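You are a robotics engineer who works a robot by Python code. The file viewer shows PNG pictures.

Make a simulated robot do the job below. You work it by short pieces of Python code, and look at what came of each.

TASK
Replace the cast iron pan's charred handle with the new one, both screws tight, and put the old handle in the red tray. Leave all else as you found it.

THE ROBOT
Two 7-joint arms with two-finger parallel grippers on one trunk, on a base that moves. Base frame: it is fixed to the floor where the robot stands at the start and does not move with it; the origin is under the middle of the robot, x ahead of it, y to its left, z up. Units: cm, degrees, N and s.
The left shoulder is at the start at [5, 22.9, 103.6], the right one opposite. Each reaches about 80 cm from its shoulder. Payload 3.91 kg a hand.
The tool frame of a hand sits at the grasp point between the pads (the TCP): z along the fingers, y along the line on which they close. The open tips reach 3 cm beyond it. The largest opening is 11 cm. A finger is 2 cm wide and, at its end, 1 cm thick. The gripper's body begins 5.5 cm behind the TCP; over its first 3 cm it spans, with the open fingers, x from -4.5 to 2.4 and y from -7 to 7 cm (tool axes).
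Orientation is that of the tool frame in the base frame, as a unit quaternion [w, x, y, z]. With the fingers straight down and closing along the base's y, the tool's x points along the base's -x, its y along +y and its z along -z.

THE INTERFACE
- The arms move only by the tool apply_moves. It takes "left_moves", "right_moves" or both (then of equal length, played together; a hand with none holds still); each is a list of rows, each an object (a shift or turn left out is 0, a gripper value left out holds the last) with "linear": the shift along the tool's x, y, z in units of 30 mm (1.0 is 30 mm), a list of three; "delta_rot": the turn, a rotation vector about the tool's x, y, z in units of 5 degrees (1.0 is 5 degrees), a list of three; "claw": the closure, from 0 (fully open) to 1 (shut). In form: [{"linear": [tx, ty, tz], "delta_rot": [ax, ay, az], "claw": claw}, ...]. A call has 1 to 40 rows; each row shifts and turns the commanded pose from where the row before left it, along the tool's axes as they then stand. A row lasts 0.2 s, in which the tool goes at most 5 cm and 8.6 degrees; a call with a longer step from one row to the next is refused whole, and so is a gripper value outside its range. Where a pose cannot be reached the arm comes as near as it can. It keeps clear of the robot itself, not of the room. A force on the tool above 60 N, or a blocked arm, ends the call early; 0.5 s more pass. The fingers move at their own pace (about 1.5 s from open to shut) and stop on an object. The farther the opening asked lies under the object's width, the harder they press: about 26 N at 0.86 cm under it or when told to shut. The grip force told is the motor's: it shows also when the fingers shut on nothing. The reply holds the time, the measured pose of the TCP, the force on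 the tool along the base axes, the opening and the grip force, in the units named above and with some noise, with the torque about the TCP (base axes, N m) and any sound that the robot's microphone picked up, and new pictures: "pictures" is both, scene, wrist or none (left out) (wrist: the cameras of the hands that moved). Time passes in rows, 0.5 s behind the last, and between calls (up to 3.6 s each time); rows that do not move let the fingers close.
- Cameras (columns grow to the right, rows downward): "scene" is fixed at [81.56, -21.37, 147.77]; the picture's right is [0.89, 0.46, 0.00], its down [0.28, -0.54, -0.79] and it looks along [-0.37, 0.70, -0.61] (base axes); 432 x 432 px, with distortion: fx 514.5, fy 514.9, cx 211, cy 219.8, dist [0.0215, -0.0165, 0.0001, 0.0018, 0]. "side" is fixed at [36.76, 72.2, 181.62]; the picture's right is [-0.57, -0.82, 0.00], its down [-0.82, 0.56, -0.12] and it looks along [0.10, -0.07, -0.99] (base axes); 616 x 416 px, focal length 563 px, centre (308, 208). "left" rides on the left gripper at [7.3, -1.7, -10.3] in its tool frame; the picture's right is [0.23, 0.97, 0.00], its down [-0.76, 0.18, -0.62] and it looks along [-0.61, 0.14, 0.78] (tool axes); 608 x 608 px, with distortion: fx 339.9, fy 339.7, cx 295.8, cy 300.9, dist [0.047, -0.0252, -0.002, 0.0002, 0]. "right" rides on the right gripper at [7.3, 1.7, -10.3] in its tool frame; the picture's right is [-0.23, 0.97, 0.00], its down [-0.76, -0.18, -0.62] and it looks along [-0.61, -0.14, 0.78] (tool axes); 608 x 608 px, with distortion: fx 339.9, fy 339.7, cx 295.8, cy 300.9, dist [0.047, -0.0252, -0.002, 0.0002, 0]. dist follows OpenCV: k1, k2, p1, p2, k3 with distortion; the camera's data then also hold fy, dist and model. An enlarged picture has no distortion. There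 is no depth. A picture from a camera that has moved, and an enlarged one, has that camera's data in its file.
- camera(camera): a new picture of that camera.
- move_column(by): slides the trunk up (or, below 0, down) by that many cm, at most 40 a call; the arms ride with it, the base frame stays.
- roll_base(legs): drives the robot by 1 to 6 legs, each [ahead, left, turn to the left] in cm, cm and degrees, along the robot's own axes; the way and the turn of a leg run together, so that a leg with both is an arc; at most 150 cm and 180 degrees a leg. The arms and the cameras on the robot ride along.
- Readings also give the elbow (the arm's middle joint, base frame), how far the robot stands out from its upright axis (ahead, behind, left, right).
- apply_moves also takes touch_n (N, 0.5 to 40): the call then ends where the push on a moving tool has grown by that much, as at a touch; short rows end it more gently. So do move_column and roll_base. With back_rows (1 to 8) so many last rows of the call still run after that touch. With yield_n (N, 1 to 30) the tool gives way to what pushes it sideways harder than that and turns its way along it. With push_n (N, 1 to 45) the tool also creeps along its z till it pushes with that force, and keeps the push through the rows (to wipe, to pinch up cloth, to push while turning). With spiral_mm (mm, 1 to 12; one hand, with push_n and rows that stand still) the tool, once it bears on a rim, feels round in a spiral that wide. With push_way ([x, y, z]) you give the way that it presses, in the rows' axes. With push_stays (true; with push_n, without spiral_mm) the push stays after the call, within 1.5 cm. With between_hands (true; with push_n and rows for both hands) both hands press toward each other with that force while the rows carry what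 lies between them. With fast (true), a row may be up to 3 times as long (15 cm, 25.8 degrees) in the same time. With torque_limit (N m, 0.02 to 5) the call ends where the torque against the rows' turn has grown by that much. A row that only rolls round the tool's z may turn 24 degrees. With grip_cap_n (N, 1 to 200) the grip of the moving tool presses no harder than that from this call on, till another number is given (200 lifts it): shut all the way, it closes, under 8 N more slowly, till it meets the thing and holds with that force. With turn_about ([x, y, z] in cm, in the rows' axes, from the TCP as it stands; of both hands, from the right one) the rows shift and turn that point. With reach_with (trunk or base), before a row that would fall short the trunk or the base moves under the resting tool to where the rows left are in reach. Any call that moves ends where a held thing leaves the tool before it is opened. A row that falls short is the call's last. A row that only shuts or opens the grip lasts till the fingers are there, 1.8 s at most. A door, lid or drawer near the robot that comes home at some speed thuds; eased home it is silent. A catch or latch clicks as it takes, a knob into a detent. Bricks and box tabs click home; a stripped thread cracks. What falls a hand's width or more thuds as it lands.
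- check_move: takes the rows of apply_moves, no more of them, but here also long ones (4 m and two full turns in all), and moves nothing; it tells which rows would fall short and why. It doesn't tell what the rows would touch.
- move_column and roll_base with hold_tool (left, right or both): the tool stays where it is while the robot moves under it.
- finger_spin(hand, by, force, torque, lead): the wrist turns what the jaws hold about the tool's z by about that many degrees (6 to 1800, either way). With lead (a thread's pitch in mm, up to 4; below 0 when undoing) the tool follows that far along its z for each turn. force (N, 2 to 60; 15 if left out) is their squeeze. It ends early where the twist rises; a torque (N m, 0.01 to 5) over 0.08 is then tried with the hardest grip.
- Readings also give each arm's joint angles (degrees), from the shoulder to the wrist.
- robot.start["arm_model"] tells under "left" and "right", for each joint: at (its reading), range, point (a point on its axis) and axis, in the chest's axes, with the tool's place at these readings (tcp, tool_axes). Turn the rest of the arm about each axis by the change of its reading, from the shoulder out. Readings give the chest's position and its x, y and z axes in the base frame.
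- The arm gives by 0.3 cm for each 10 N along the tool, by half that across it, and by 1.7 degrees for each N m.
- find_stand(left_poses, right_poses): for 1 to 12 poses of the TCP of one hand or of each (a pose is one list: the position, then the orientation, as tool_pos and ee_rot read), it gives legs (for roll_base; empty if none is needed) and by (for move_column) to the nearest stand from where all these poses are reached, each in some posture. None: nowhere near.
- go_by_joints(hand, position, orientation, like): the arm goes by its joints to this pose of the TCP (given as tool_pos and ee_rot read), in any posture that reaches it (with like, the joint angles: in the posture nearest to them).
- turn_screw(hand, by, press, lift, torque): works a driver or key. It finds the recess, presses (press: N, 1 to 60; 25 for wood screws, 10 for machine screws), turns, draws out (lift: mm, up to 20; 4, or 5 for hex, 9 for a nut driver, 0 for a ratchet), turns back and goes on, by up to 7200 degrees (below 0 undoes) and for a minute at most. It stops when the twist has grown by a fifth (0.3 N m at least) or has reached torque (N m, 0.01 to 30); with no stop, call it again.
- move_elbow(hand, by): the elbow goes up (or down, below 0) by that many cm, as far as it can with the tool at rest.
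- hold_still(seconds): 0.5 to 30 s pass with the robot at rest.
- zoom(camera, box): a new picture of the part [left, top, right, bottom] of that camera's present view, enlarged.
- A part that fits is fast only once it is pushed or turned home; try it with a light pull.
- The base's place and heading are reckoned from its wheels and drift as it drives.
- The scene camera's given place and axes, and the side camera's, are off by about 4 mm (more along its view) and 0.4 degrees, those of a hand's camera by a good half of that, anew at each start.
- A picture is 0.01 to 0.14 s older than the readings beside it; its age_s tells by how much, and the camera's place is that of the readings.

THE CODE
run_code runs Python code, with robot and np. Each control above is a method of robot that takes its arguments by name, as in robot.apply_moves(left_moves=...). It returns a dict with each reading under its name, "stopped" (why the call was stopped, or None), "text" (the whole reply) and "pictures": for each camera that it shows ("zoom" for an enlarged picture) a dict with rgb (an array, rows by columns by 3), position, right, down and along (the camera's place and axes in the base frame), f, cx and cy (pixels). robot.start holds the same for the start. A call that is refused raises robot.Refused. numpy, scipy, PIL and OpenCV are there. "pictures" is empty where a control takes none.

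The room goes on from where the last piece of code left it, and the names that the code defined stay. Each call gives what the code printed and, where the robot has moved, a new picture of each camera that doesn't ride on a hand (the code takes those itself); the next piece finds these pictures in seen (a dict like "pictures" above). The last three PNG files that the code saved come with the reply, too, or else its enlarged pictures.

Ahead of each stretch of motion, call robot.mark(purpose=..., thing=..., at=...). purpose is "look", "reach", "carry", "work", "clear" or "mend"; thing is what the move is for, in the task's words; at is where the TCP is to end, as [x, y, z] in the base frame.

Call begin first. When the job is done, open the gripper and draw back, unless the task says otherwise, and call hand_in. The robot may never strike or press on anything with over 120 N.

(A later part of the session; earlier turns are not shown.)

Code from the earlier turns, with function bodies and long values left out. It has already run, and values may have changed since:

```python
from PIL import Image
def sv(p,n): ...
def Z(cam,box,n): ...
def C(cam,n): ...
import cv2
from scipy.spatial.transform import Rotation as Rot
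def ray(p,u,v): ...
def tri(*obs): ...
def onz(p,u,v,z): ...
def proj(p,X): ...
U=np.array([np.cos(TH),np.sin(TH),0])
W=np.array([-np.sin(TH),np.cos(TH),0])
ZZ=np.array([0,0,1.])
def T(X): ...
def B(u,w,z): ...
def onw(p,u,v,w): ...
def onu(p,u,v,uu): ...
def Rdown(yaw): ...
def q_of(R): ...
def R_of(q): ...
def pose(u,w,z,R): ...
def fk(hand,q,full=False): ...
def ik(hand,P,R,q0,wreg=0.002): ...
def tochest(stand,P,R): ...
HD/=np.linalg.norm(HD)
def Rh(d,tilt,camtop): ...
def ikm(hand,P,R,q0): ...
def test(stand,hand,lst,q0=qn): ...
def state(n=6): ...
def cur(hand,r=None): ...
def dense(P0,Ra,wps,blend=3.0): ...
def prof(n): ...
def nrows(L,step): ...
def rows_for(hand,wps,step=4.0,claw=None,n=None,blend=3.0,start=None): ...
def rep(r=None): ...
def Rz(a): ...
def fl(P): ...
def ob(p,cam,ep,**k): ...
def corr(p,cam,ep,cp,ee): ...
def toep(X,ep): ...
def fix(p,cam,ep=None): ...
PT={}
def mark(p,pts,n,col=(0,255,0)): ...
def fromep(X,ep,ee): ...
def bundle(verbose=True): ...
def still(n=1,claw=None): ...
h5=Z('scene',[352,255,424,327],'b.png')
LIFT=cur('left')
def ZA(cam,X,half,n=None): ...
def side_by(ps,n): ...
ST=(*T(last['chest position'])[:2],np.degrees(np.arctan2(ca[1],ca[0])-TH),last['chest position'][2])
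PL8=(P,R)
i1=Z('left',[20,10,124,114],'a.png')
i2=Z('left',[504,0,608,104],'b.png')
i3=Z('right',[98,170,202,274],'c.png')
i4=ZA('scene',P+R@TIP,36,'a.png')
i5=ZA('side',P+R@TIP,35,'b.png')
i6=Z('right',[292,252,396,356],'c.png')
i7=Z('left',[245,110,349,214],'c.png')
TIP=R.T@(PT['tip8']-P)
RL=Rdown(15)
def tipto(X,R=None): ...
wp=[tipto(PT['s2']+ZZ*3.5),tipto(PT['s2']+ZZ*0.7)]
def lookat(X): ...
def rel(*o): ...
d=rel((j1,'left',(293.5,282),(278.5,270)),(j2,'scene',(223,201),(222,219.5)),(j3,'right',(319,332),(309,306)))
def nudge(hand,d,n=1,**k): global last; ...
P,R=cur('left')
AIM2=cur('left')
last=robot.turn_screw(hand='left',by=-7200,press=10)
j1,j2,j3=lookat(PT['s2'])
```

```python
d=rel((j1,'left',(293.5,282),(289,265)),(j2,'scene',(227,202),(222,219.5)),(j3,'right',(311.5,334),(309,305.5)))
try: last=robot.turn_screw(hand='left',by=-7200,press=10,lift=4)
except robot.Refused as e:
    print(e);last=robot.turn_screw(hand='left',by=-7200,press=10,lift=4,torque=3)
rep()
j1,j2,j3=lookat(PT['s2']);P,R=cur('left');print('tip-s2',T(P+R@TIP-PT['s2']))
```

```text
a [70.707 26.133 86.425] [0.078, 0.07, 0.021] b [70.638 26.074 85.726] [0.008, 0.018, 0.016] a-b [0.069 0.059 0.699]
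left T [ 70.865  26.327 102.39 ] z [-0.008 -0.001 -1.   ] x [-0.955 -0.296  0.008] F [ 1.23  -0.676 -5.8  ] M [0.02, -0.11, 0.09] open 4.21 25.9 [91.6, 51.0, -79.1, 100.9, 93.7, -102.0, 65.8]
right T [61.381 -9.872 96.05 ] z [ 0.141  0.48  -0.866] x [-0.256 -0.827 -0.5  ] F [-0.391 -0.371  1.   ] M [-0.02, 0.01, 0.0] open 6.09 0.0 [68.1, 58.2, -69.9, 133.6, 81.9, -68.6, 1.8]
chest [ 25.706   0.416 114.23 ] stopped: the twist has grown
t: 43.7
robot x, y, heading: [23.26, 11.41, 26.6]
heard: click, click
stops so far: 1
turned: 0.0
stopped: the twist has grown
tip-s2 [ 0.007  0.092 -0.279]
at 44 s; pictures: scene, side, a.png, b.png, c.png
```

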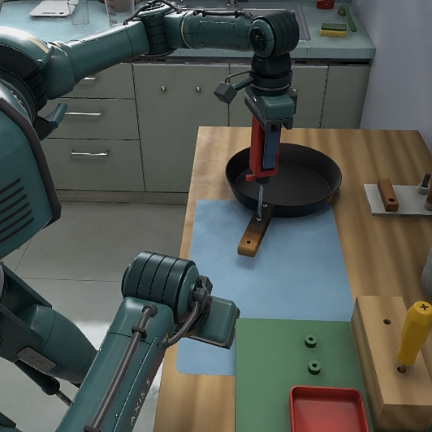

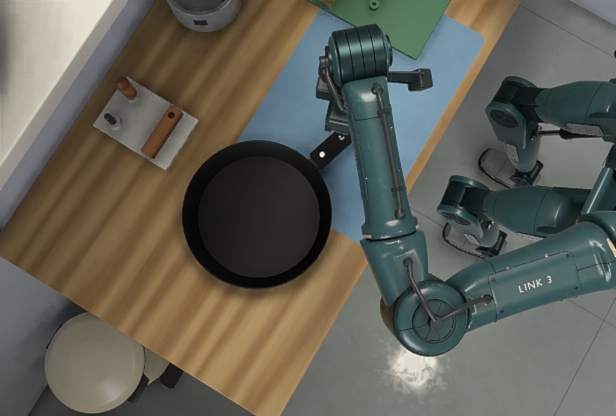

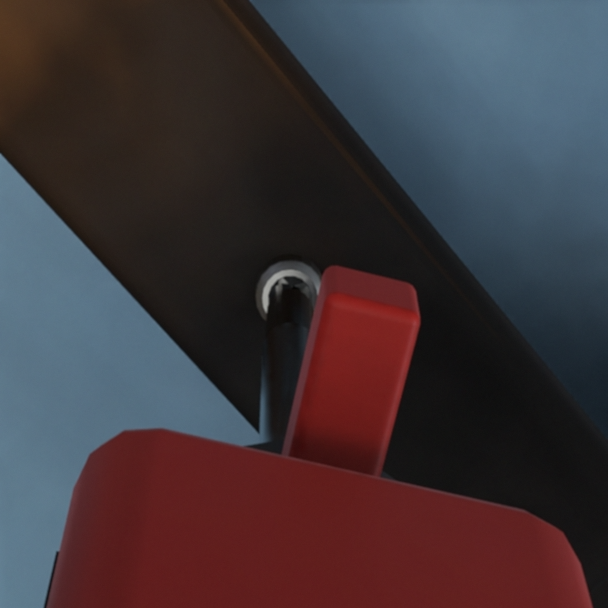

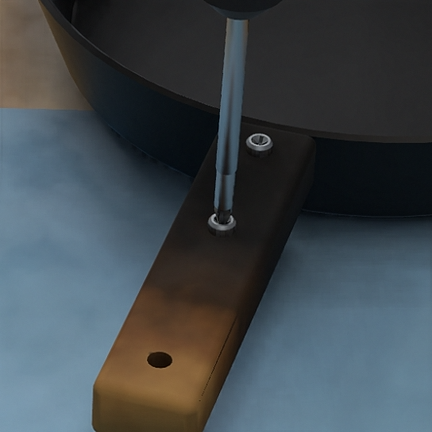

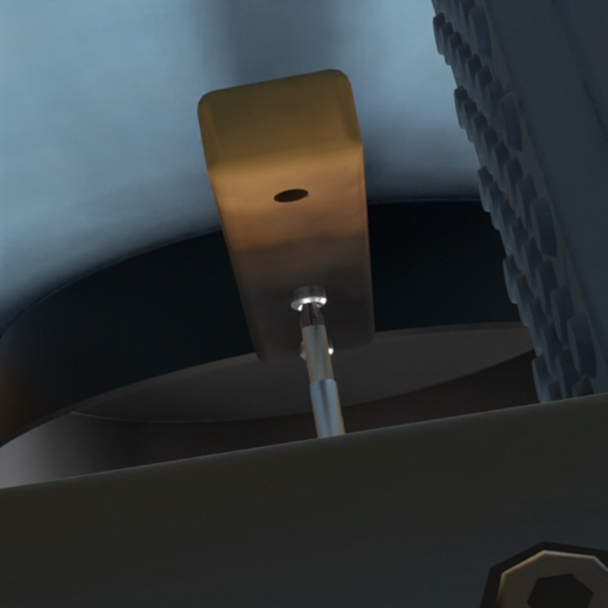

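```python
P,R=LIFT;h5f=fix(h5,'scene');w0=T(PT['dhole'])[1]-0.4
ax=onw(h5f,291,124,w0+.4);print('axis',ax)
for n,px in dict(red_low=(171,78),red_top=(177,51),body=(250,79),green_low=(403,82)).items(): print(n,onw(h5f,*px,w0)-ax)
P,R=PL8;i7f=fix(i7,'left');i5f=fix(i5,'side')
for a,b in (((418,319),(412,56)),((330,299),(416,32))):
    X,e=tri((i7f,*a),(i5f,*b));print(R.T@(X-P),e)
def az(a): return U*np.cos(np.radians(a))+W*np.sin(np.radians(a))
RL=Rdown(45);PLb=tipto(PT['s2']+ZZ*2.0)[0]
BAR=np.array([3.15,0,6.5]);E=PLb+RL@BAR;Rb=Rh(az(45),68,False)
Pb=E-az(45)*1.3-Rb[:,2]*3.0
P,R=cur('left');rr=rows_for('right',[(Pb-az(45)*4,Rb),(Pb,Rb)],claw=1.0,step=3.8)
rl=rows_for('left',[(P+ZZ*1.5,R),(PLb,RL)],n=len(rr),blend=0.5)
print(len(rr),T(Pb),robot.check_move(left_moves=rl,right_moves=rr)['text']);print(rl[:3])
test(ST,'right',[(*T(Pb),Rb)])
```

```text
axis [88.571 -1.13  97.612]
red_low [-3.169 -0.4    1.727]
red_top [-3.201 -0.4    2.561]
body [-1.406 -0.4    1.759]
green_low [ 2.006 -0.4    1.788]
[3.206 0.319 5.943] [0.047, 0.047]
[ 3.14  -0.39   6.077] [0.025, 0.025]
11 [65.554 21.12  99.294] every row is in reach
[{'linear': [0.002021693358358293, 0.00024592166400743245, -0.2470334965943307], 'delta_rot': [-3.846731849143965e-17, -8.045778610777374e-17, 1.1396252954685403e-14]}, {'linear': [0.005525008472825821, -0.00021477492502039864, -0.2650211225618158], 'delta_rot': [0.0015773552926049538, -0.00414941572042033, -0.2583107964209034]}, {'linear': [0.008862711054844485, -0.0009997036804728057, -0.030922548162974434], 'delta_rot': [0.00404014250894373, -0.010628062629862286, -0.6616216612908394]}]
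   right (np.float64(65.55361557261192), np.float64(21.11961020363742), np.float64(99.2938688883408)) 0.0 [62, 1, -83, 109, 5, -69, 64]
at 44 s; pictures: scene, side
```

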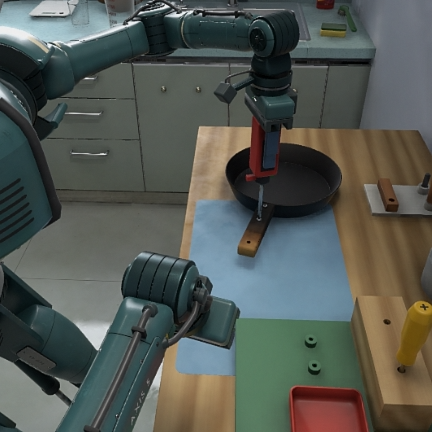

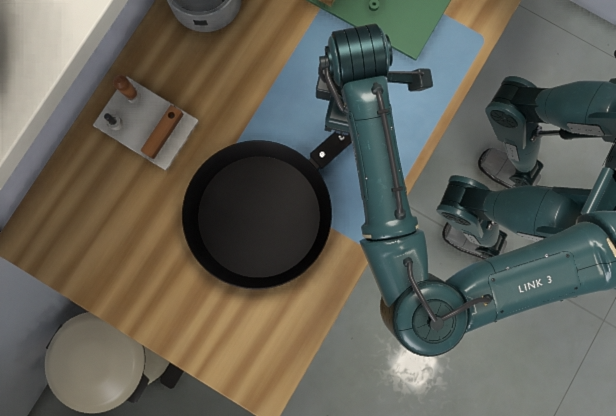

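```python
BAR=np.array([3.17,0,6.4]);E=PLb+RL@BAR;Rb=Rh(az(45),70,False)
Pb=E-az(45)*1.2-Rb[:,2]*3.0-ZZ*0.45
P,R=cur('left');rr=rows_for('right',[(Pb-az(45)*4,Rb),(Pb,Rb)],claw=1.0,step=3.5)
rl=rows_for('left',[(P+ZZ*1.5,R),(PLb,RL)],n=len(rr),blend=0.5)
robot.mark(purpose='reach',thing="electric screwdriver's direction bar",at=fl(Pb))
last=robot.apply_moves(left_moves=rl,right_moves=rr);rep()
k1=Z('left',[225,90,385,250],'a.png');k2=ZA('scene',E,45,'b.png');k3=C('right','c.png')
```

```text
left T [ 70.722  26.04  104.73 ] z [-0.008  0.001 -1.   ] x [-0.709 -0.705  0.005] F [-0.391 -0.371 -3.3  ] M [-0.01, -0.06, 0.0] open 4.21 26.0 [93.8, 50.3, -77.8, 100.1, 95.5, -104.6, 93.9]
right T [65.631 21.194 98.9  ] z [ 0.666  0.663 -0.343] x [-0.242 -0.243 -0.939] F [ 0.056 -0.356  0.   ] M [0.0, -0.01, -0.02] open 0.0 19.9 [53.6, 0.7, -78.3, 108.9, 0.1, -67.2, 57.0]
chest [ 25.684   0.416 114.29 ] stopped: None
t: 46.6
left joints allow a turn about the tool's z of: [260.0, -80.0]
right joints allow a turn about the tool's z of: [70.0, -190.0]
robot x, y, heading: [23.26, 11.41, 26.6]
stops so far: 1
at 47 s; pictures: scene, side, a.png, b.png, c.png
```

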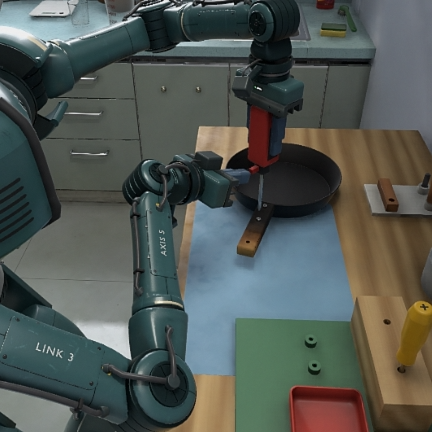

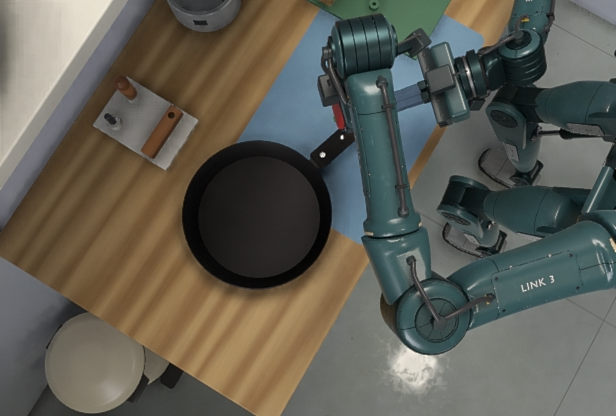

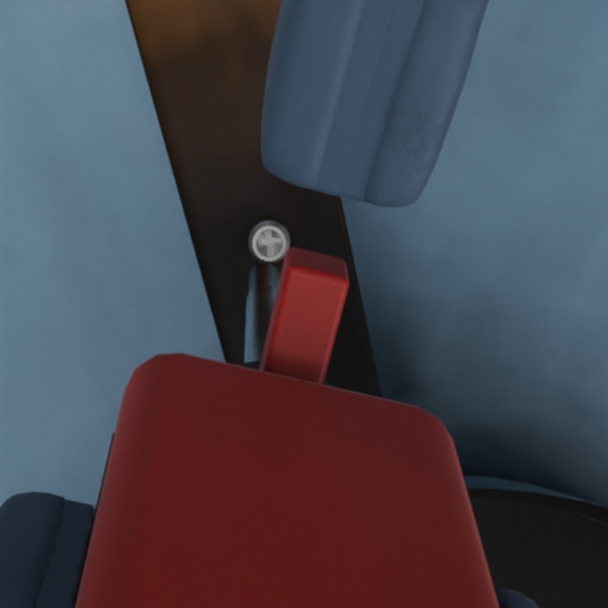

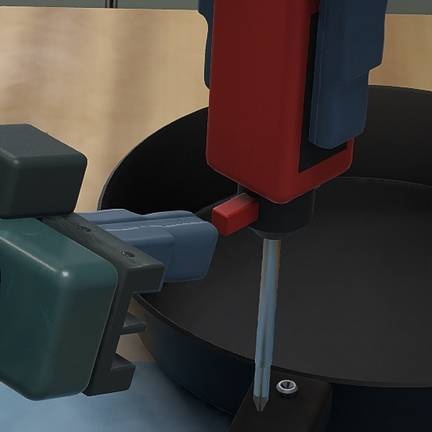

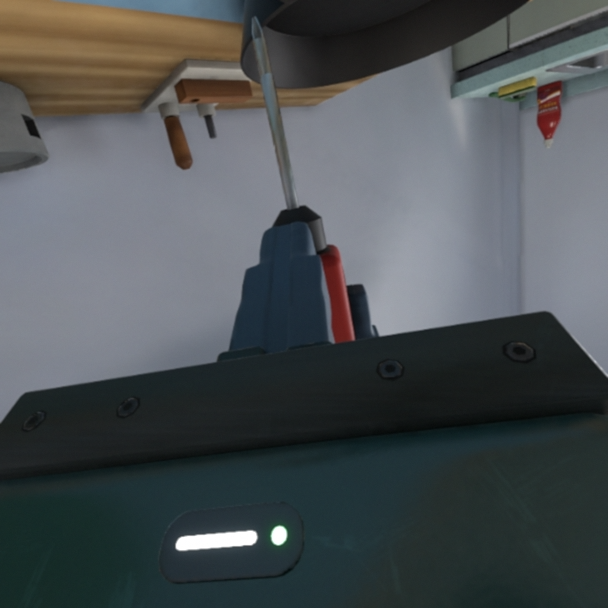

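```python
def lin(R,d): return {'linear':[float(x) for x in R.T@np.array(d)/3]}
P,R=cur('right');a=az(45);P0b=P.copy()
robot.mark(purpose='work',thing="electric screwdriver's direction bar",at=fl(P+a*2.2))
last=robot.apply_moves(right_moves=[lin(R,a*x) for x in [.35,.35,.25,.25,.2,.2,.15,.15,.1,.1,.1]],touch_n=8);rep()
print('went',(cur('right')[0]-P0b)@a)
k1=Z('left',[225,90,385,250],'a.png');k2=ZA('scene',E,45,'b.png')
```

```text
left T [ 70.849  26.246 104.81 ] z [-0.003  0.006 -1.   ] x [-0.708 -0.706 -0.002] F [ 3.587  2.533 -3.2  ] M [0.23, -0.1, 0.0] open 4.21 26.1 [93.9, 50.3, -77.9, 100.2, 95.0, -104.6, 93.8]
right T [67.101 22.62  98.91 ] z [ 0.663  0.666 -0.343] x [-0.242 -0.243 -0.939] F [-2.923 -2.288  0.4  ] M [0.01, -0.01, 0.0] open 0.0 20.3 [54.4, -1.6, -77.6, 103.8, 1.1, -64.4, 56.2]
chest [ 25.693   0.412 114.29 ] stopped: None
t: 49.0
right joints allow a turn about the tool's z of: [70.0, -180.0]
robot x, y, heading: [23.26, 11.41, 26.6]
heard: click
stops so far: 1
went 2.0481002472729357
at 49 s; pictures: scene, side, a.png, b.png
```

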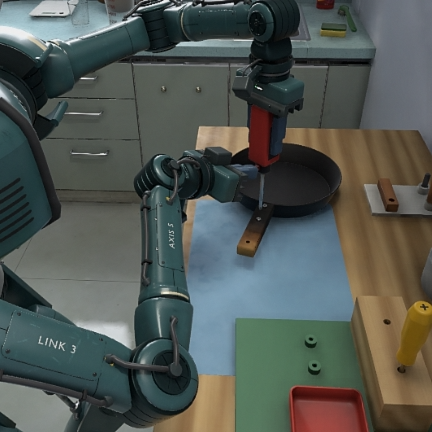

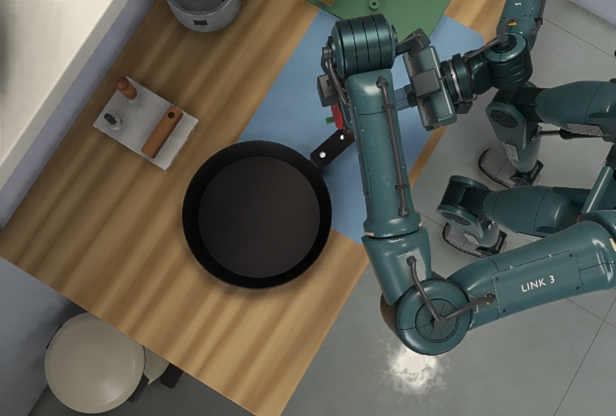

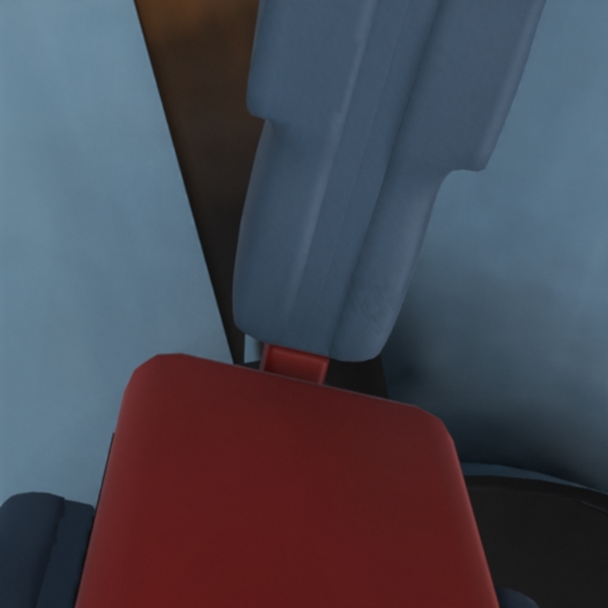

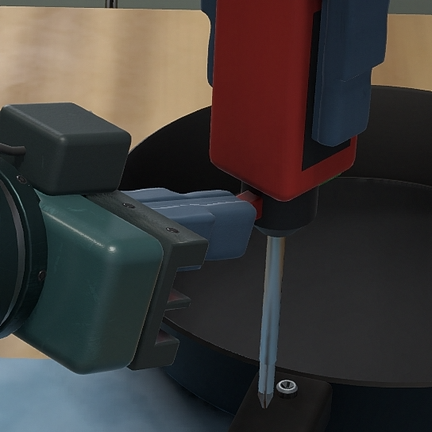

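```python
def pose_from_pic(p,ref,refpose):
    A=lambda p:np.array([p['right'],p['down'],p['along']]).T
    P0,R0_=refpose;Rc=R0_.T@A(ref);tc=R0_.T@(ref['position']-P0)
    R=Rot.from_matrix(A(p)@Rc.T).as_matrix();return p['position']-R@tc,R
def Rfrom(zt,xt):
    z=B(*zt);z/=np.linalg.norm(z);x=B(*xt);x-=z*(x@z);x/=np.linalg.norm(x);return np.array([x,np.cross(z,x),z]).T
stL=(B(70.722,26.04,104.73),Rfrom([-0.007,0.0005,-1],[-0.709,-0.705,0.005]))
RH=Rh(HD,30,False);Pw=B(61,8,93)
P,R=cur('right');rr=rows_for('right',[(P-az(45)*4,R),(Pw,RH)],claw=0.5,step=3.8,blend=2)
wl=tipto(PT['s2']+ZZ*0.7+B(-.03,-.04,0))
rl=still(3)+rows_for('left',[wl],n=len(rr)-3,start=stL)
robot.mark(purpose='reach',thing='outer screw of the charred handle',at=fl(wl[0]))
last=robot.apply_moves(left_moves=rl,right_moves=rr);rep()
j1,j2,j3=lookat(PT['s2']);P,R=cur('left');print('tip-s2',T(P+R@TIP-PT['s2']))
for i in range(4): p=robot.camera(camera='left')['pictures']['left'];print(p['position'],p['along'])
```

```text
left T [ 70.772  26.27  103.34 ] z [ 0.002  0.002 -1.   ] x [-0.701 -0.713 -0.003] F [-0.329  0.481 -3.4  ] M [0.0, 0.0, 0.02] open 4.21 26.4 [92.3, 51.0, -78.2, 101.2, 94.1, -103.0, 94.3]
right T [60.997  7.96  92.81 ] z [ 0.151  0.478 -0.865] x [-0.254 -0.827 -0.501] F [-0.789 -0.518 -0.7  ] M [-0.02, -0.02, -0.02] open 5.49 0.1 [67.3, 20.6, -78.1, 118.6, 60.8, -75.1, 23.1]
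chest [ 25.693   0.412 114.19 ] stopped: None
t: 51.4
left joints allow a turn about the tool's z of: [260.0, -80.0]
right joints allow a turn about the tool's z of: [180.0, -360.0]
robot x, y, heading: [23.26, 11.41, 26.6]
stops so far: 1
tip-s2 [0.134 0.076 0.67 ]
[ 52.52  45.99 113.63] [ 0.075  0.621 -0.78 ]
[ 52.52  45.99 113.63] [ 0.075  0.621 -0.78 ]
[ 52.52  45.99 113.63] [ 0.075  0.621 -0.78 ]
[ 52.52  45.99 113.63] [ 0.075  0.621 -0.78 ]
at 51 s; pictures: scene, side, a.png, b.png, c.png
```

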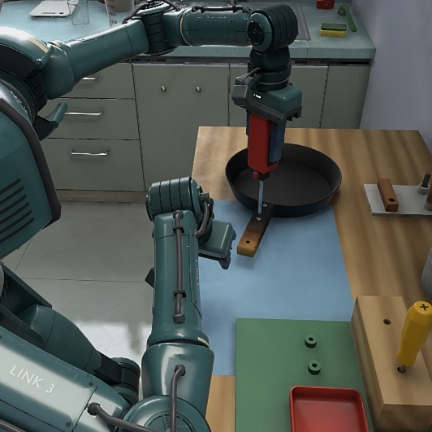

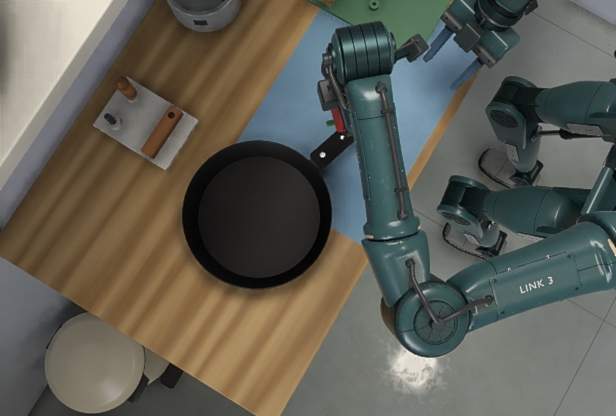

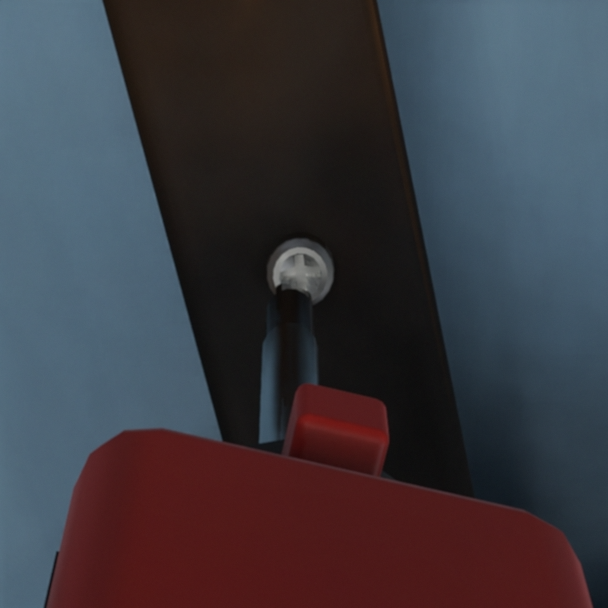

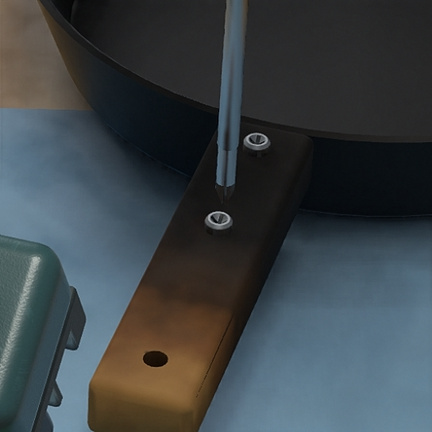

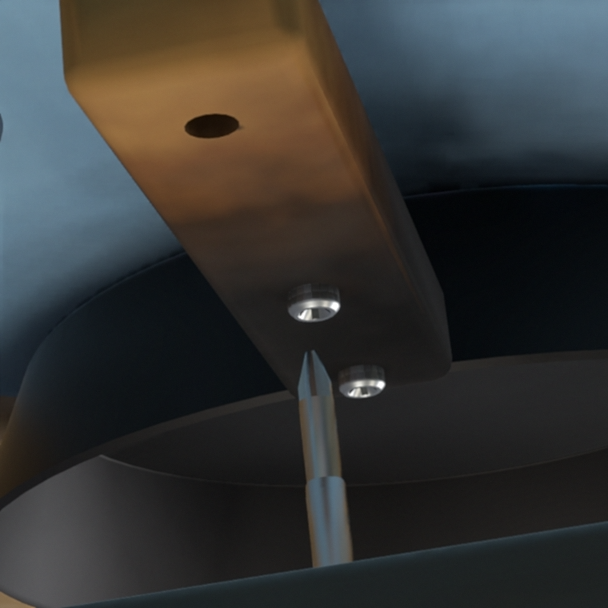

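```python
d=rel((j1,'left',(293.5,282),(300,274)),(j2,'scene',(224.5,205),(218.5,218.5)),(j3,'right',(310,349),(315,313)))
P,R=cur('left');robot.mark(purpose='work',thing='outer screw of the charred handle',at=fl(P-d))
assert np.linalg.norm(d[:2])<0.35
if np.linalg.norm(d[:2])>0.1: nudge('left',[-d[0],-d[1],0])
last=robot.turn_screw(hand='left',by=-7200,press=10,lift=4);rep()
j1,j2,j3=lookat(PT['s2']);P,R=cur('left');print('tip-s2',T(P+R@TIP-PT['s2']))
```

```text
a [70.668 25.93  86.536] [0.029, 0.069, 0.08] b [70.572 26.051 85.877] [0.098, 0.076, 0.083] a-b [ 0.096 -0.121  0.659]
left T [ 70.317  26.094 102.89 ] z [ 0.007  0.005 -1.   ] x [-0.705 -0.709 -0.009] F [ 0.936  0.12  -3.2  ] M [-0.01, -0.07, 0.0] open 4.21 26.2 [91.1, 51.6, -77.5, 102.6, 93.1, -102.8, 94.7]
right T [61.051  7.957 92.83 ] z [ 0.146  0.479 -0.865] x [-0.247 -0.829 -0.501] F [-0.015  0.447 -0.5  ] M [0.04, -0.04, 0.01] open 5.49 0.0 [67.3, 20.7, -78.1, 118.4, 61.2, -75.0, 22.4]
chest [ 25.693   0.412 114.19 ] stopped: it comes no further out
t: 78.0
robot x, y, heading: [23.26, 11.41, 26.6]
stops so far: 1
turned: 0.0
stopped: it comes no further out
tip-s2 [-0.228 -0.048  0.22 ]
at 78 s; pictures: scene, side, a.png, b.png, c.png
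```

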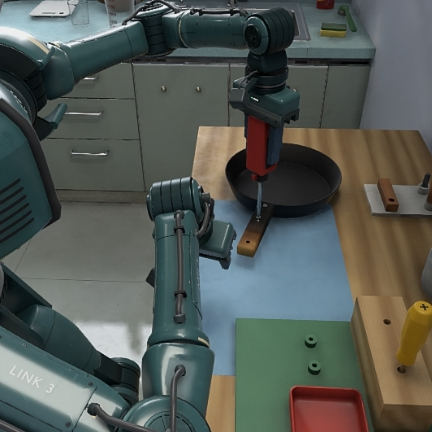

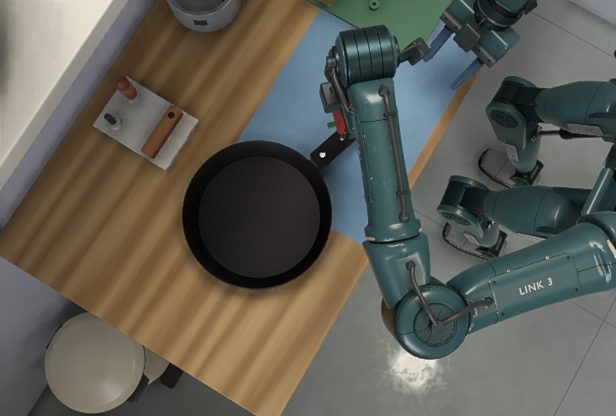

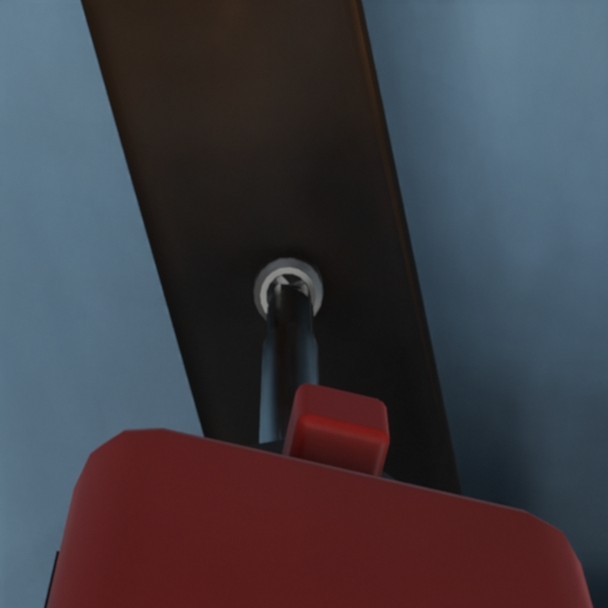

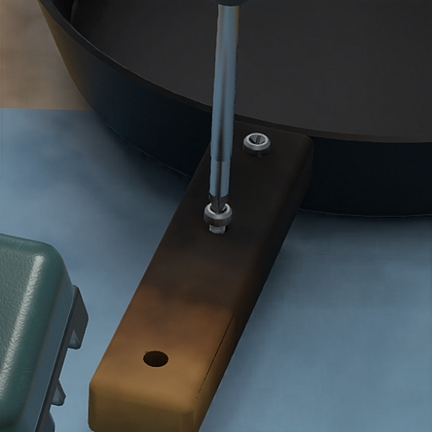

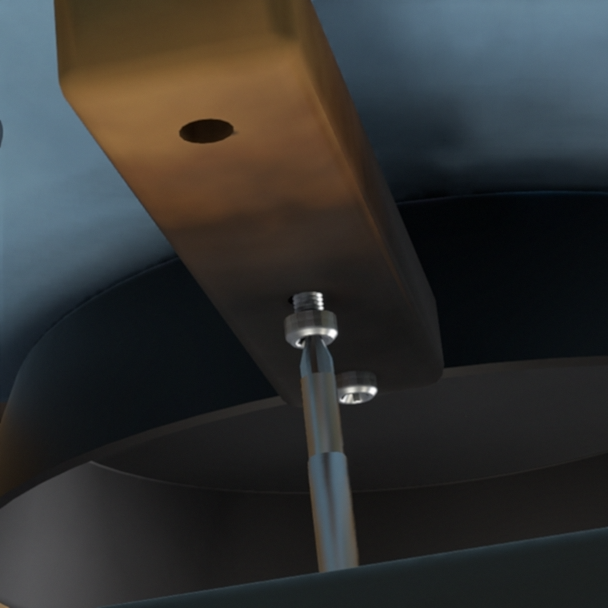

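```python
P,R=cur('left');robot.mark(purpose='carry',thing='outer screw',at=fl(P+ZZ*2.2))
last=robot.apply_moves(left_moves=[lin(R,U*0.05+ZZ*0.03),lin(R,U*0.03+ZZ*0.1)]+[lin(R,ZZ*z) for z in (.15,.2,.25,.3,.35,.4,.4)]);rep()
j1,j2,j3=lookat(PT['s2']+ZZ);P,R=cur('left');print('tip-s2',T(P+R@TIP-PT['s2']))
```

```text
left T [ 70.474  26.363 105.02 ] z [ 0.007  0.005 -1.   ] x [-0.705 -0.709 -0.009] F [-0.69  -0.783 -3.8  ] M [-0.02, 0.0, 0.01] open 4.21 25.9 [93.1, 50.8, -76.2, 101.0, 94.7, -105.5, 94.4]
right T [61.051  7.957 92.82 ] z [ 0.146  0.479 -0.865] x [-0.247 -0.829 -0.501] F [-0.204  0.754  0.2  ] M [0.0, -0.03, -0.04] open 5.49 0.1 [67.3, 20.7, -78.1, 118.4, 61.2, -75.0, 22.4]
chest [ 25.688   0.402 114.19 ] stopped: None
t: 80.1
left joints allow a turn about the tool's z of: [260.0, -70.0]
robot x, y, heading: [23.26, 11.41, 26.6]
stops so far: 1
tip-s2 [-0.071  0.221  2.35 ]
at 80 s; pictures: scene, side, a.png, b.png, c.png
```

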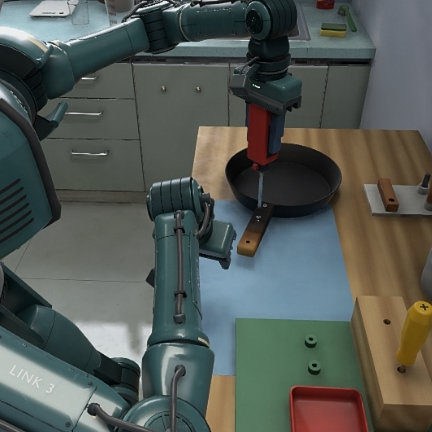

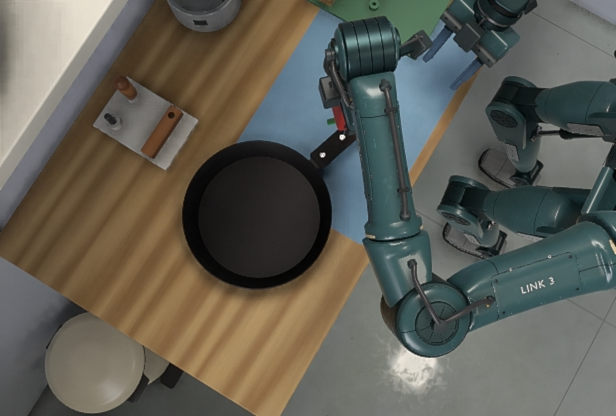

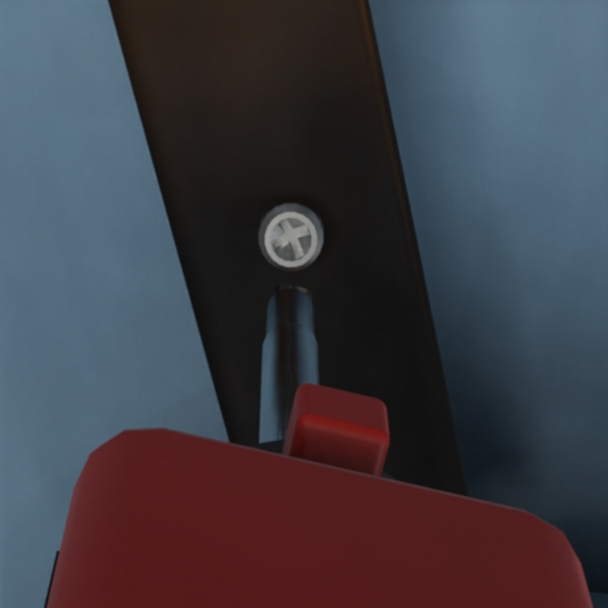

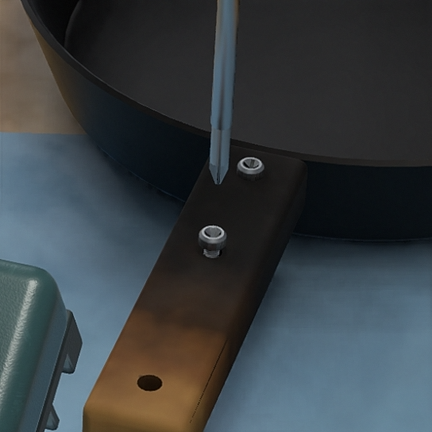

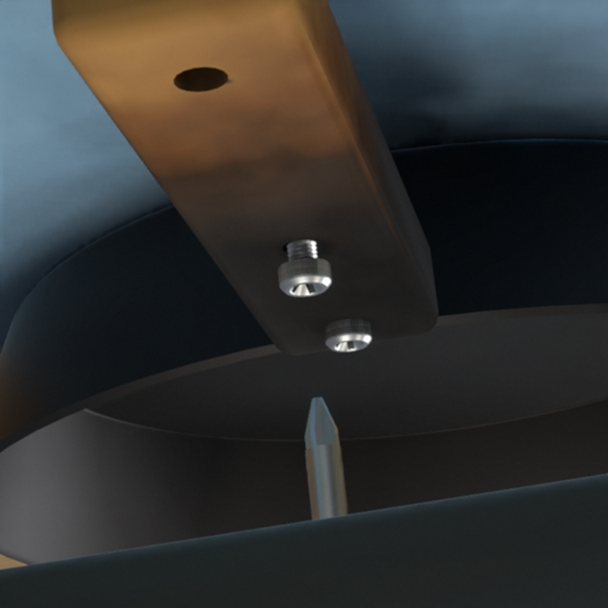

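```python
d=rel((j1,'left',(293.5,282),(291,238)),(j2,'scene',(218,184),(212,232.5)),(j3,'right',(318,397),(305.5,289.5)))
P,R=cur('left');tp=P+R@TIP-d+ZZ*0.5;wl=tipto(tp)
robot.mark(purpose='mend',thing='outer screw',at=fl(wl[0]))
last=robot.apply_moves(left_moves=rows_for('left',[wl],n=3));rep()
j1,j2,j3=lookat(PT['s2']+ZZ)
```

```text
a [70.519 26.002 88.29 ] [0.052, 0.075, 0.045] b [70.493 25.943 86.377] [0.022, 0.062, 0.046] a-b [0.026 0.059 1.912]
left T [ 70.662  26.508 103.71 ] z [-0.001 -0.004 -1.   ] x [-0.706 -0.708  0.004] F [-0.754 -0.204 -3.8  ] M [-0.03, 0.0, 0.01] open 4.21 26.0 [91.4, 51.2, -76.6, 101.1, 93.9, -104.0, 93.9]
right T [61.046  7.948 92.82 ] z [ 0.146  0.479 -0.865] x [-0.247 -0.829 -0.501] F [-0.383 -0.594  0.5  ] M [-0.01, 0.03, 0.0] open 5.49 0.1 [67.3, 20.7, -78.1, 118.4, 61.2, -75.0, 22.4]
chest [ 25.679   0.407 114.19 ] stopped: None
t: 81.2
left joints allow a turn about the tool's z of: [260.0, -80.0]
robot x, y, heading: [23.26, 11.41, 26.6]
stops so far: 1
at 81 s; pictures: scene, side, a.png, b.png, c.png
```

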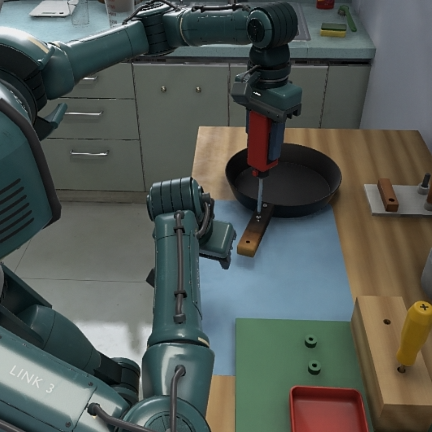

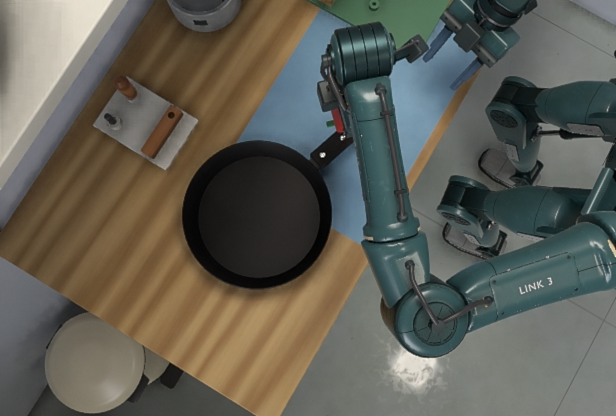

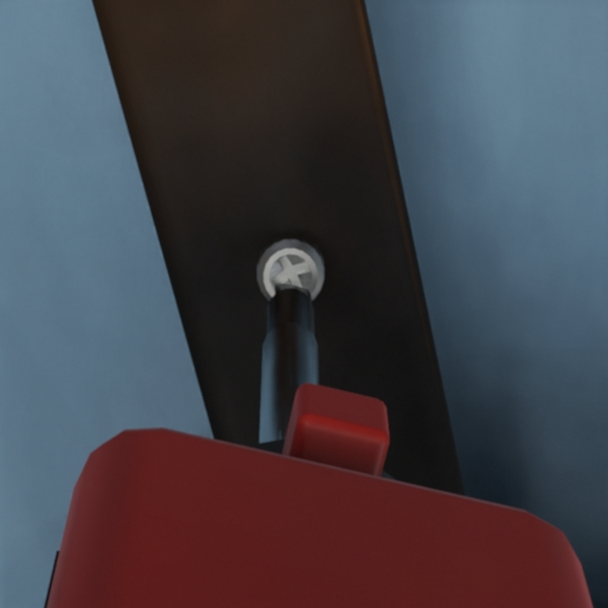

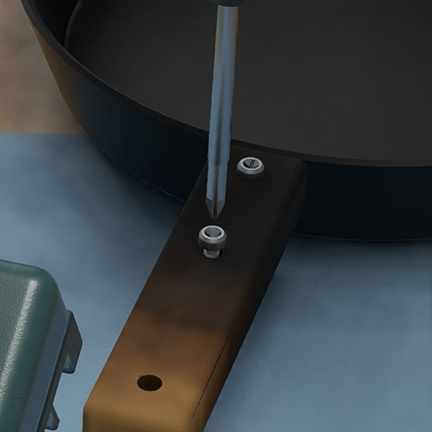

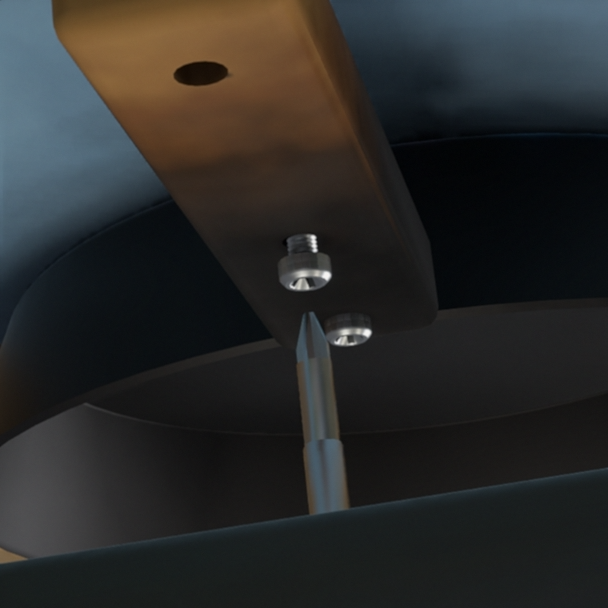

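```python
d=rel((j1,'left',(293.5,282),(290.5,274)),(j2,'scene',(214,219),(212,232.5)),(j3,'right',(310,312),(305.5,284)))
assert np.linalg.norm(d[:2])<0.12
P,R=cur('left');robot.mark(purpose='work',thing='outer screw',at=fl(P+ZZ*1.2))
last=robot.turn_screw(hand='left',by=-360,press=6,lift=20);rep()
j1,j2,j3=lookat(PT['s2']+ZZ);P,R=cur('left');print('tip-s2',T(P+R@TIP-PT['s2']))
```

```text
a [70.518 25.928 86.914] [0.041, 0.038, 0.06] b [70.536 25.93  86.386] [0.082, 0.078, 0.058] a-b [-0.018 -0.002  0.528]
left T [ 70.555  26.205 103.02 ] z [-0.001  0.003 -1.   ] x [-0.936  0.353  0.002] F [ 0.056 -0.356 -2.7  ] M [0.0, 0.0, -0.01] open 4.21 25.9 [90.5, 50.8, -75.8, 101.5, 93.2, -104.3, 28.5]
right T [61.051  7.957 92.81 ] z [ 0.146  0.479 -0.865] x [-0.247 -0.829 -0.501] F [-0.349 -0.28   0.4  ] M [0.02, -0.01, 0.01] open 5.49 0.2 [67.6, 20.6, -77.8, 118.5, 61.6, -75.3, 22.5]
chest [ 25.502   0.356 113.84 ] stopped: the bit has found no recess
t: 173.6
robot x, y, heading: [23.26, 11.41, 26.6]
stops so far: 1
turned: 0.0
stopped: the bit has found no recess
tip-s2 [-0.226  0.106  0.35 ]
at 174 s; pictures: scene, side, a.png, b.png, c.png
```

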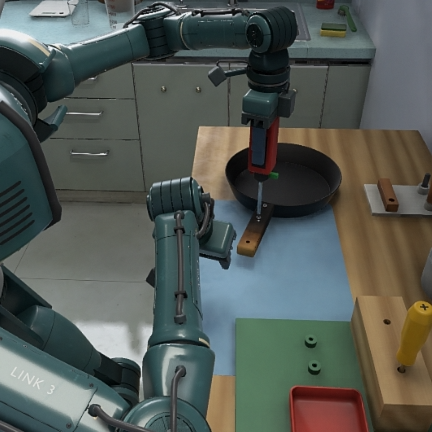

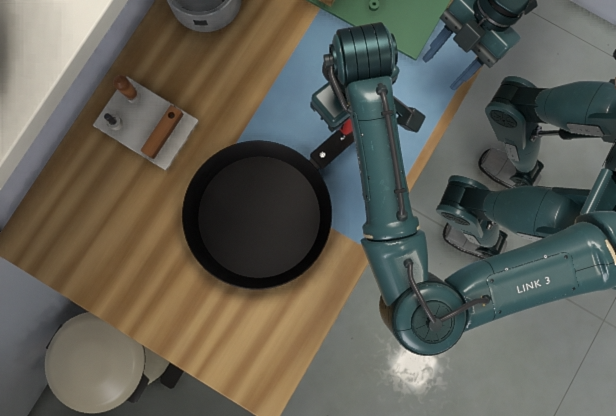

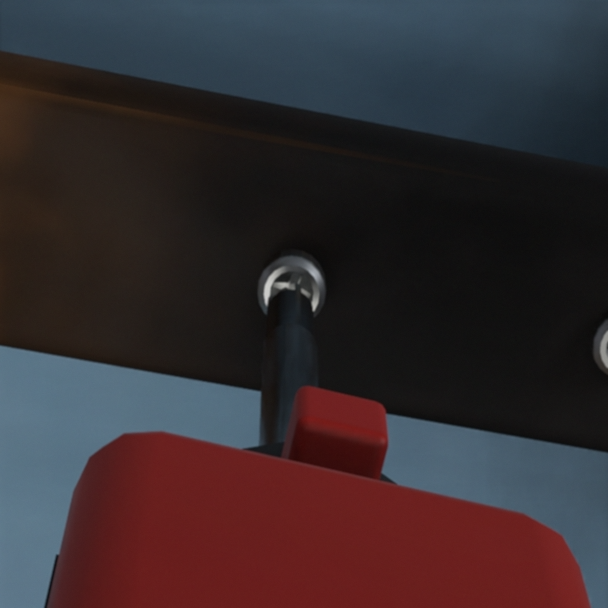

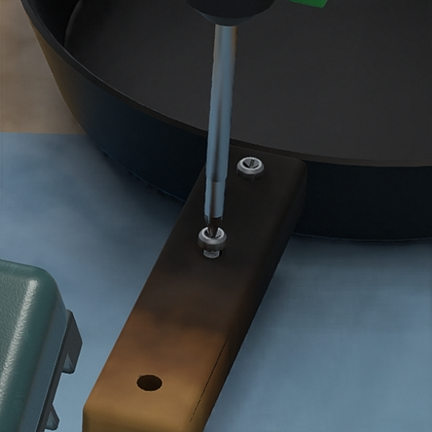

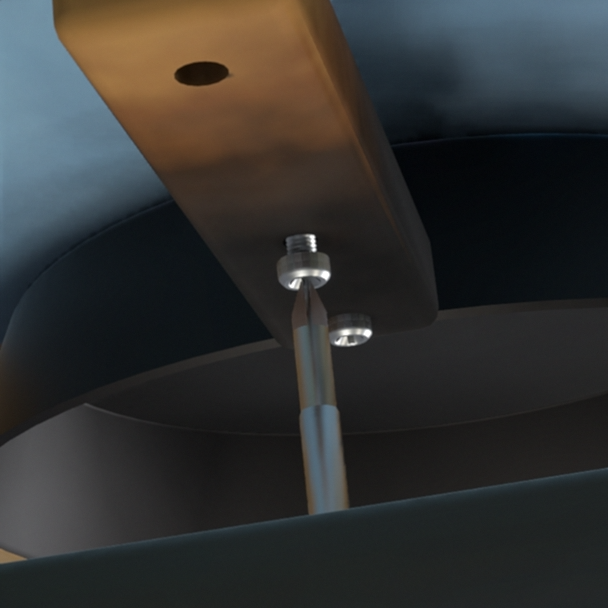

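```python
def crop(p,c,h,n,k=6,g=1.0):
    im=np.asarray(p['rgb']).astype('uint8')[int(c[1]-h):int(c[1]+h),int(c[0]-h):int(c[0]+h)]
    im=(255*(im/255.)**g).astype('uint8');Image.fromarray(cv2.resize(im,None,fx=k,fy=k,interpolation=cv2.INTER_CUBIC)).save(n)
crop(j1,(292,290),55,'a.png',g=.6);crop(j2,(212,228),36,'b.png',9,g=.6);crop(j3,(306,285),60,'c.png',g=.7)
print(last['text'])
```

```text
t: 173.6
left_tool_pos: [53.15, 53.29, 103.02]
left_ee_rot: [-0.001, -0.035, 0.999, 0.001]
left_wrist_force: [0.2, -0.3, -2.7]
left_moment: [0.0, 0.0, -0.01]
left_opening: 4.21
left_grip_force: 25.9
left_joint angles: [90.5, 50.8, -75.8, 101.5, 93.2, -104.3, 28.5]
left_elbow: [25.93, 63.54, 114.57]
right_tool_pos: [52.14, 32.74, 92.81]
right_ee_rot: [-0.171, 0.729, -0.633, -0.195]
right_wrist_force: [-0.2, -0.4, 0.4]
right_moment: [0.02, -0.01, 0.01]
right_opening: 5.49
right_grip_force: 0.2
right_joint angles: [67.6, 20.6, -77.8, 118.5, 61.6, -75.3, 22.5]
right_elbow: [66.81, -3.07, 103.02]
trunk travel left (down, up): [-35.9, 14.4]
robot x, y, heading: [23.26, 11.41, 26.6]
stands out: [50.7, 29.5, 52.5, 37.8]
chest position: [23.02, 10.98, 113.84]
chest axes: [[0.8942, 0.4477, -0.0002], [-0.4477, 0.8942, -0.0001], [0.0002, 0.0002, 1.0]]
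stops so far: 1
turned: 0.0
stopped: the bit has found no recess
at 174 s; pictures: a.png, b.png, c.png
```

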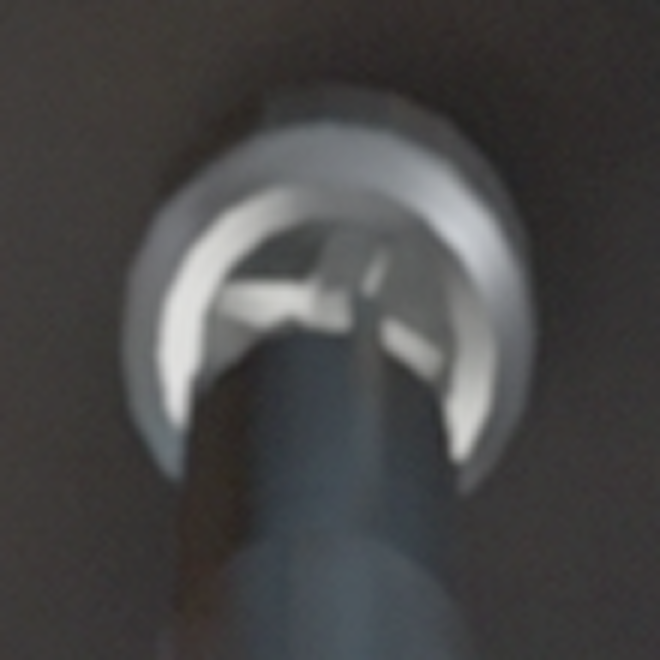

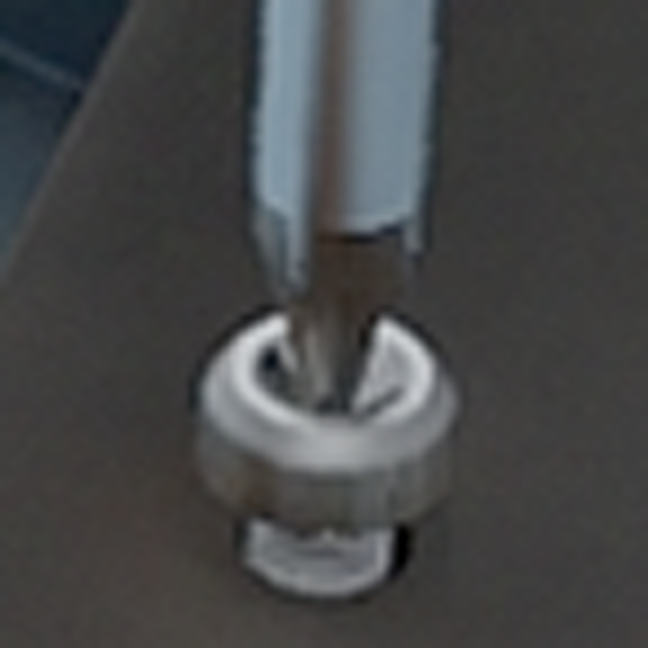

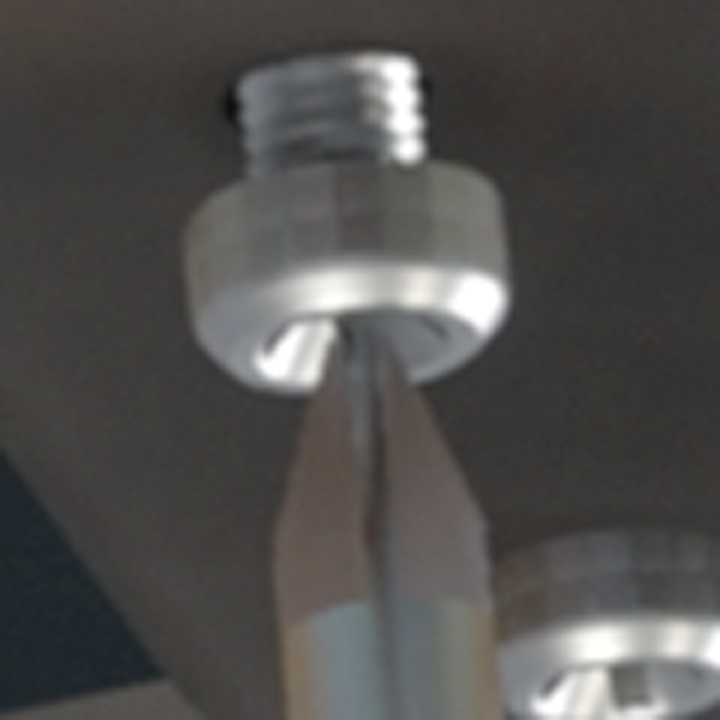

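```python
P,R=cur('left');robot.mark(purpose='mend',thing='outer screw',at=fl(P))
last=robot.apply_moves(left_moves=still(12),push_n=13);rep()
j1,j2,j3=lookat(PT['s2']+ZZ);P,R=cur('left');print('tip-s2',T(P+R@TIP-PT['s2']))
```

```text
left T [ 70.604  26.215 102.82 ] z [ 0.004  0.005 -1.   ] x [-0.936  0.353 -0.002] F [0.474 0.552 8.1  ] M [0.06, 0.11, 0.0] open 4.21 25.8 [90.0, 50.8, -75.7, 101.6, 92.7, -104.0, 28.5]
right T [60.993  7.928 92.84 ] z [ 0.148  0.48  -0.865] x [-0.247 -0.829 -0.502] F [-0.621 -0.154 -0.3  ] M [-0.03, 0.0, 0.01] open 5.49 0.1 [67.6, 20.6, -77.8, 118.5, 61.6, -75.2, 22.5]
chest [ 25.49    0.307 113.88 ] stopped: None
t: 176.2
left joints allow a turn about the tool's z of: [200.0, -140.0]
robot x, y, heading: [23.26, 11.41, 26.6]
stops so far: 1
tip-s2 [-0.089  0.153  0.15 ]
at 177 s; pictures: scene, side, a.png, b.png, c.png
```

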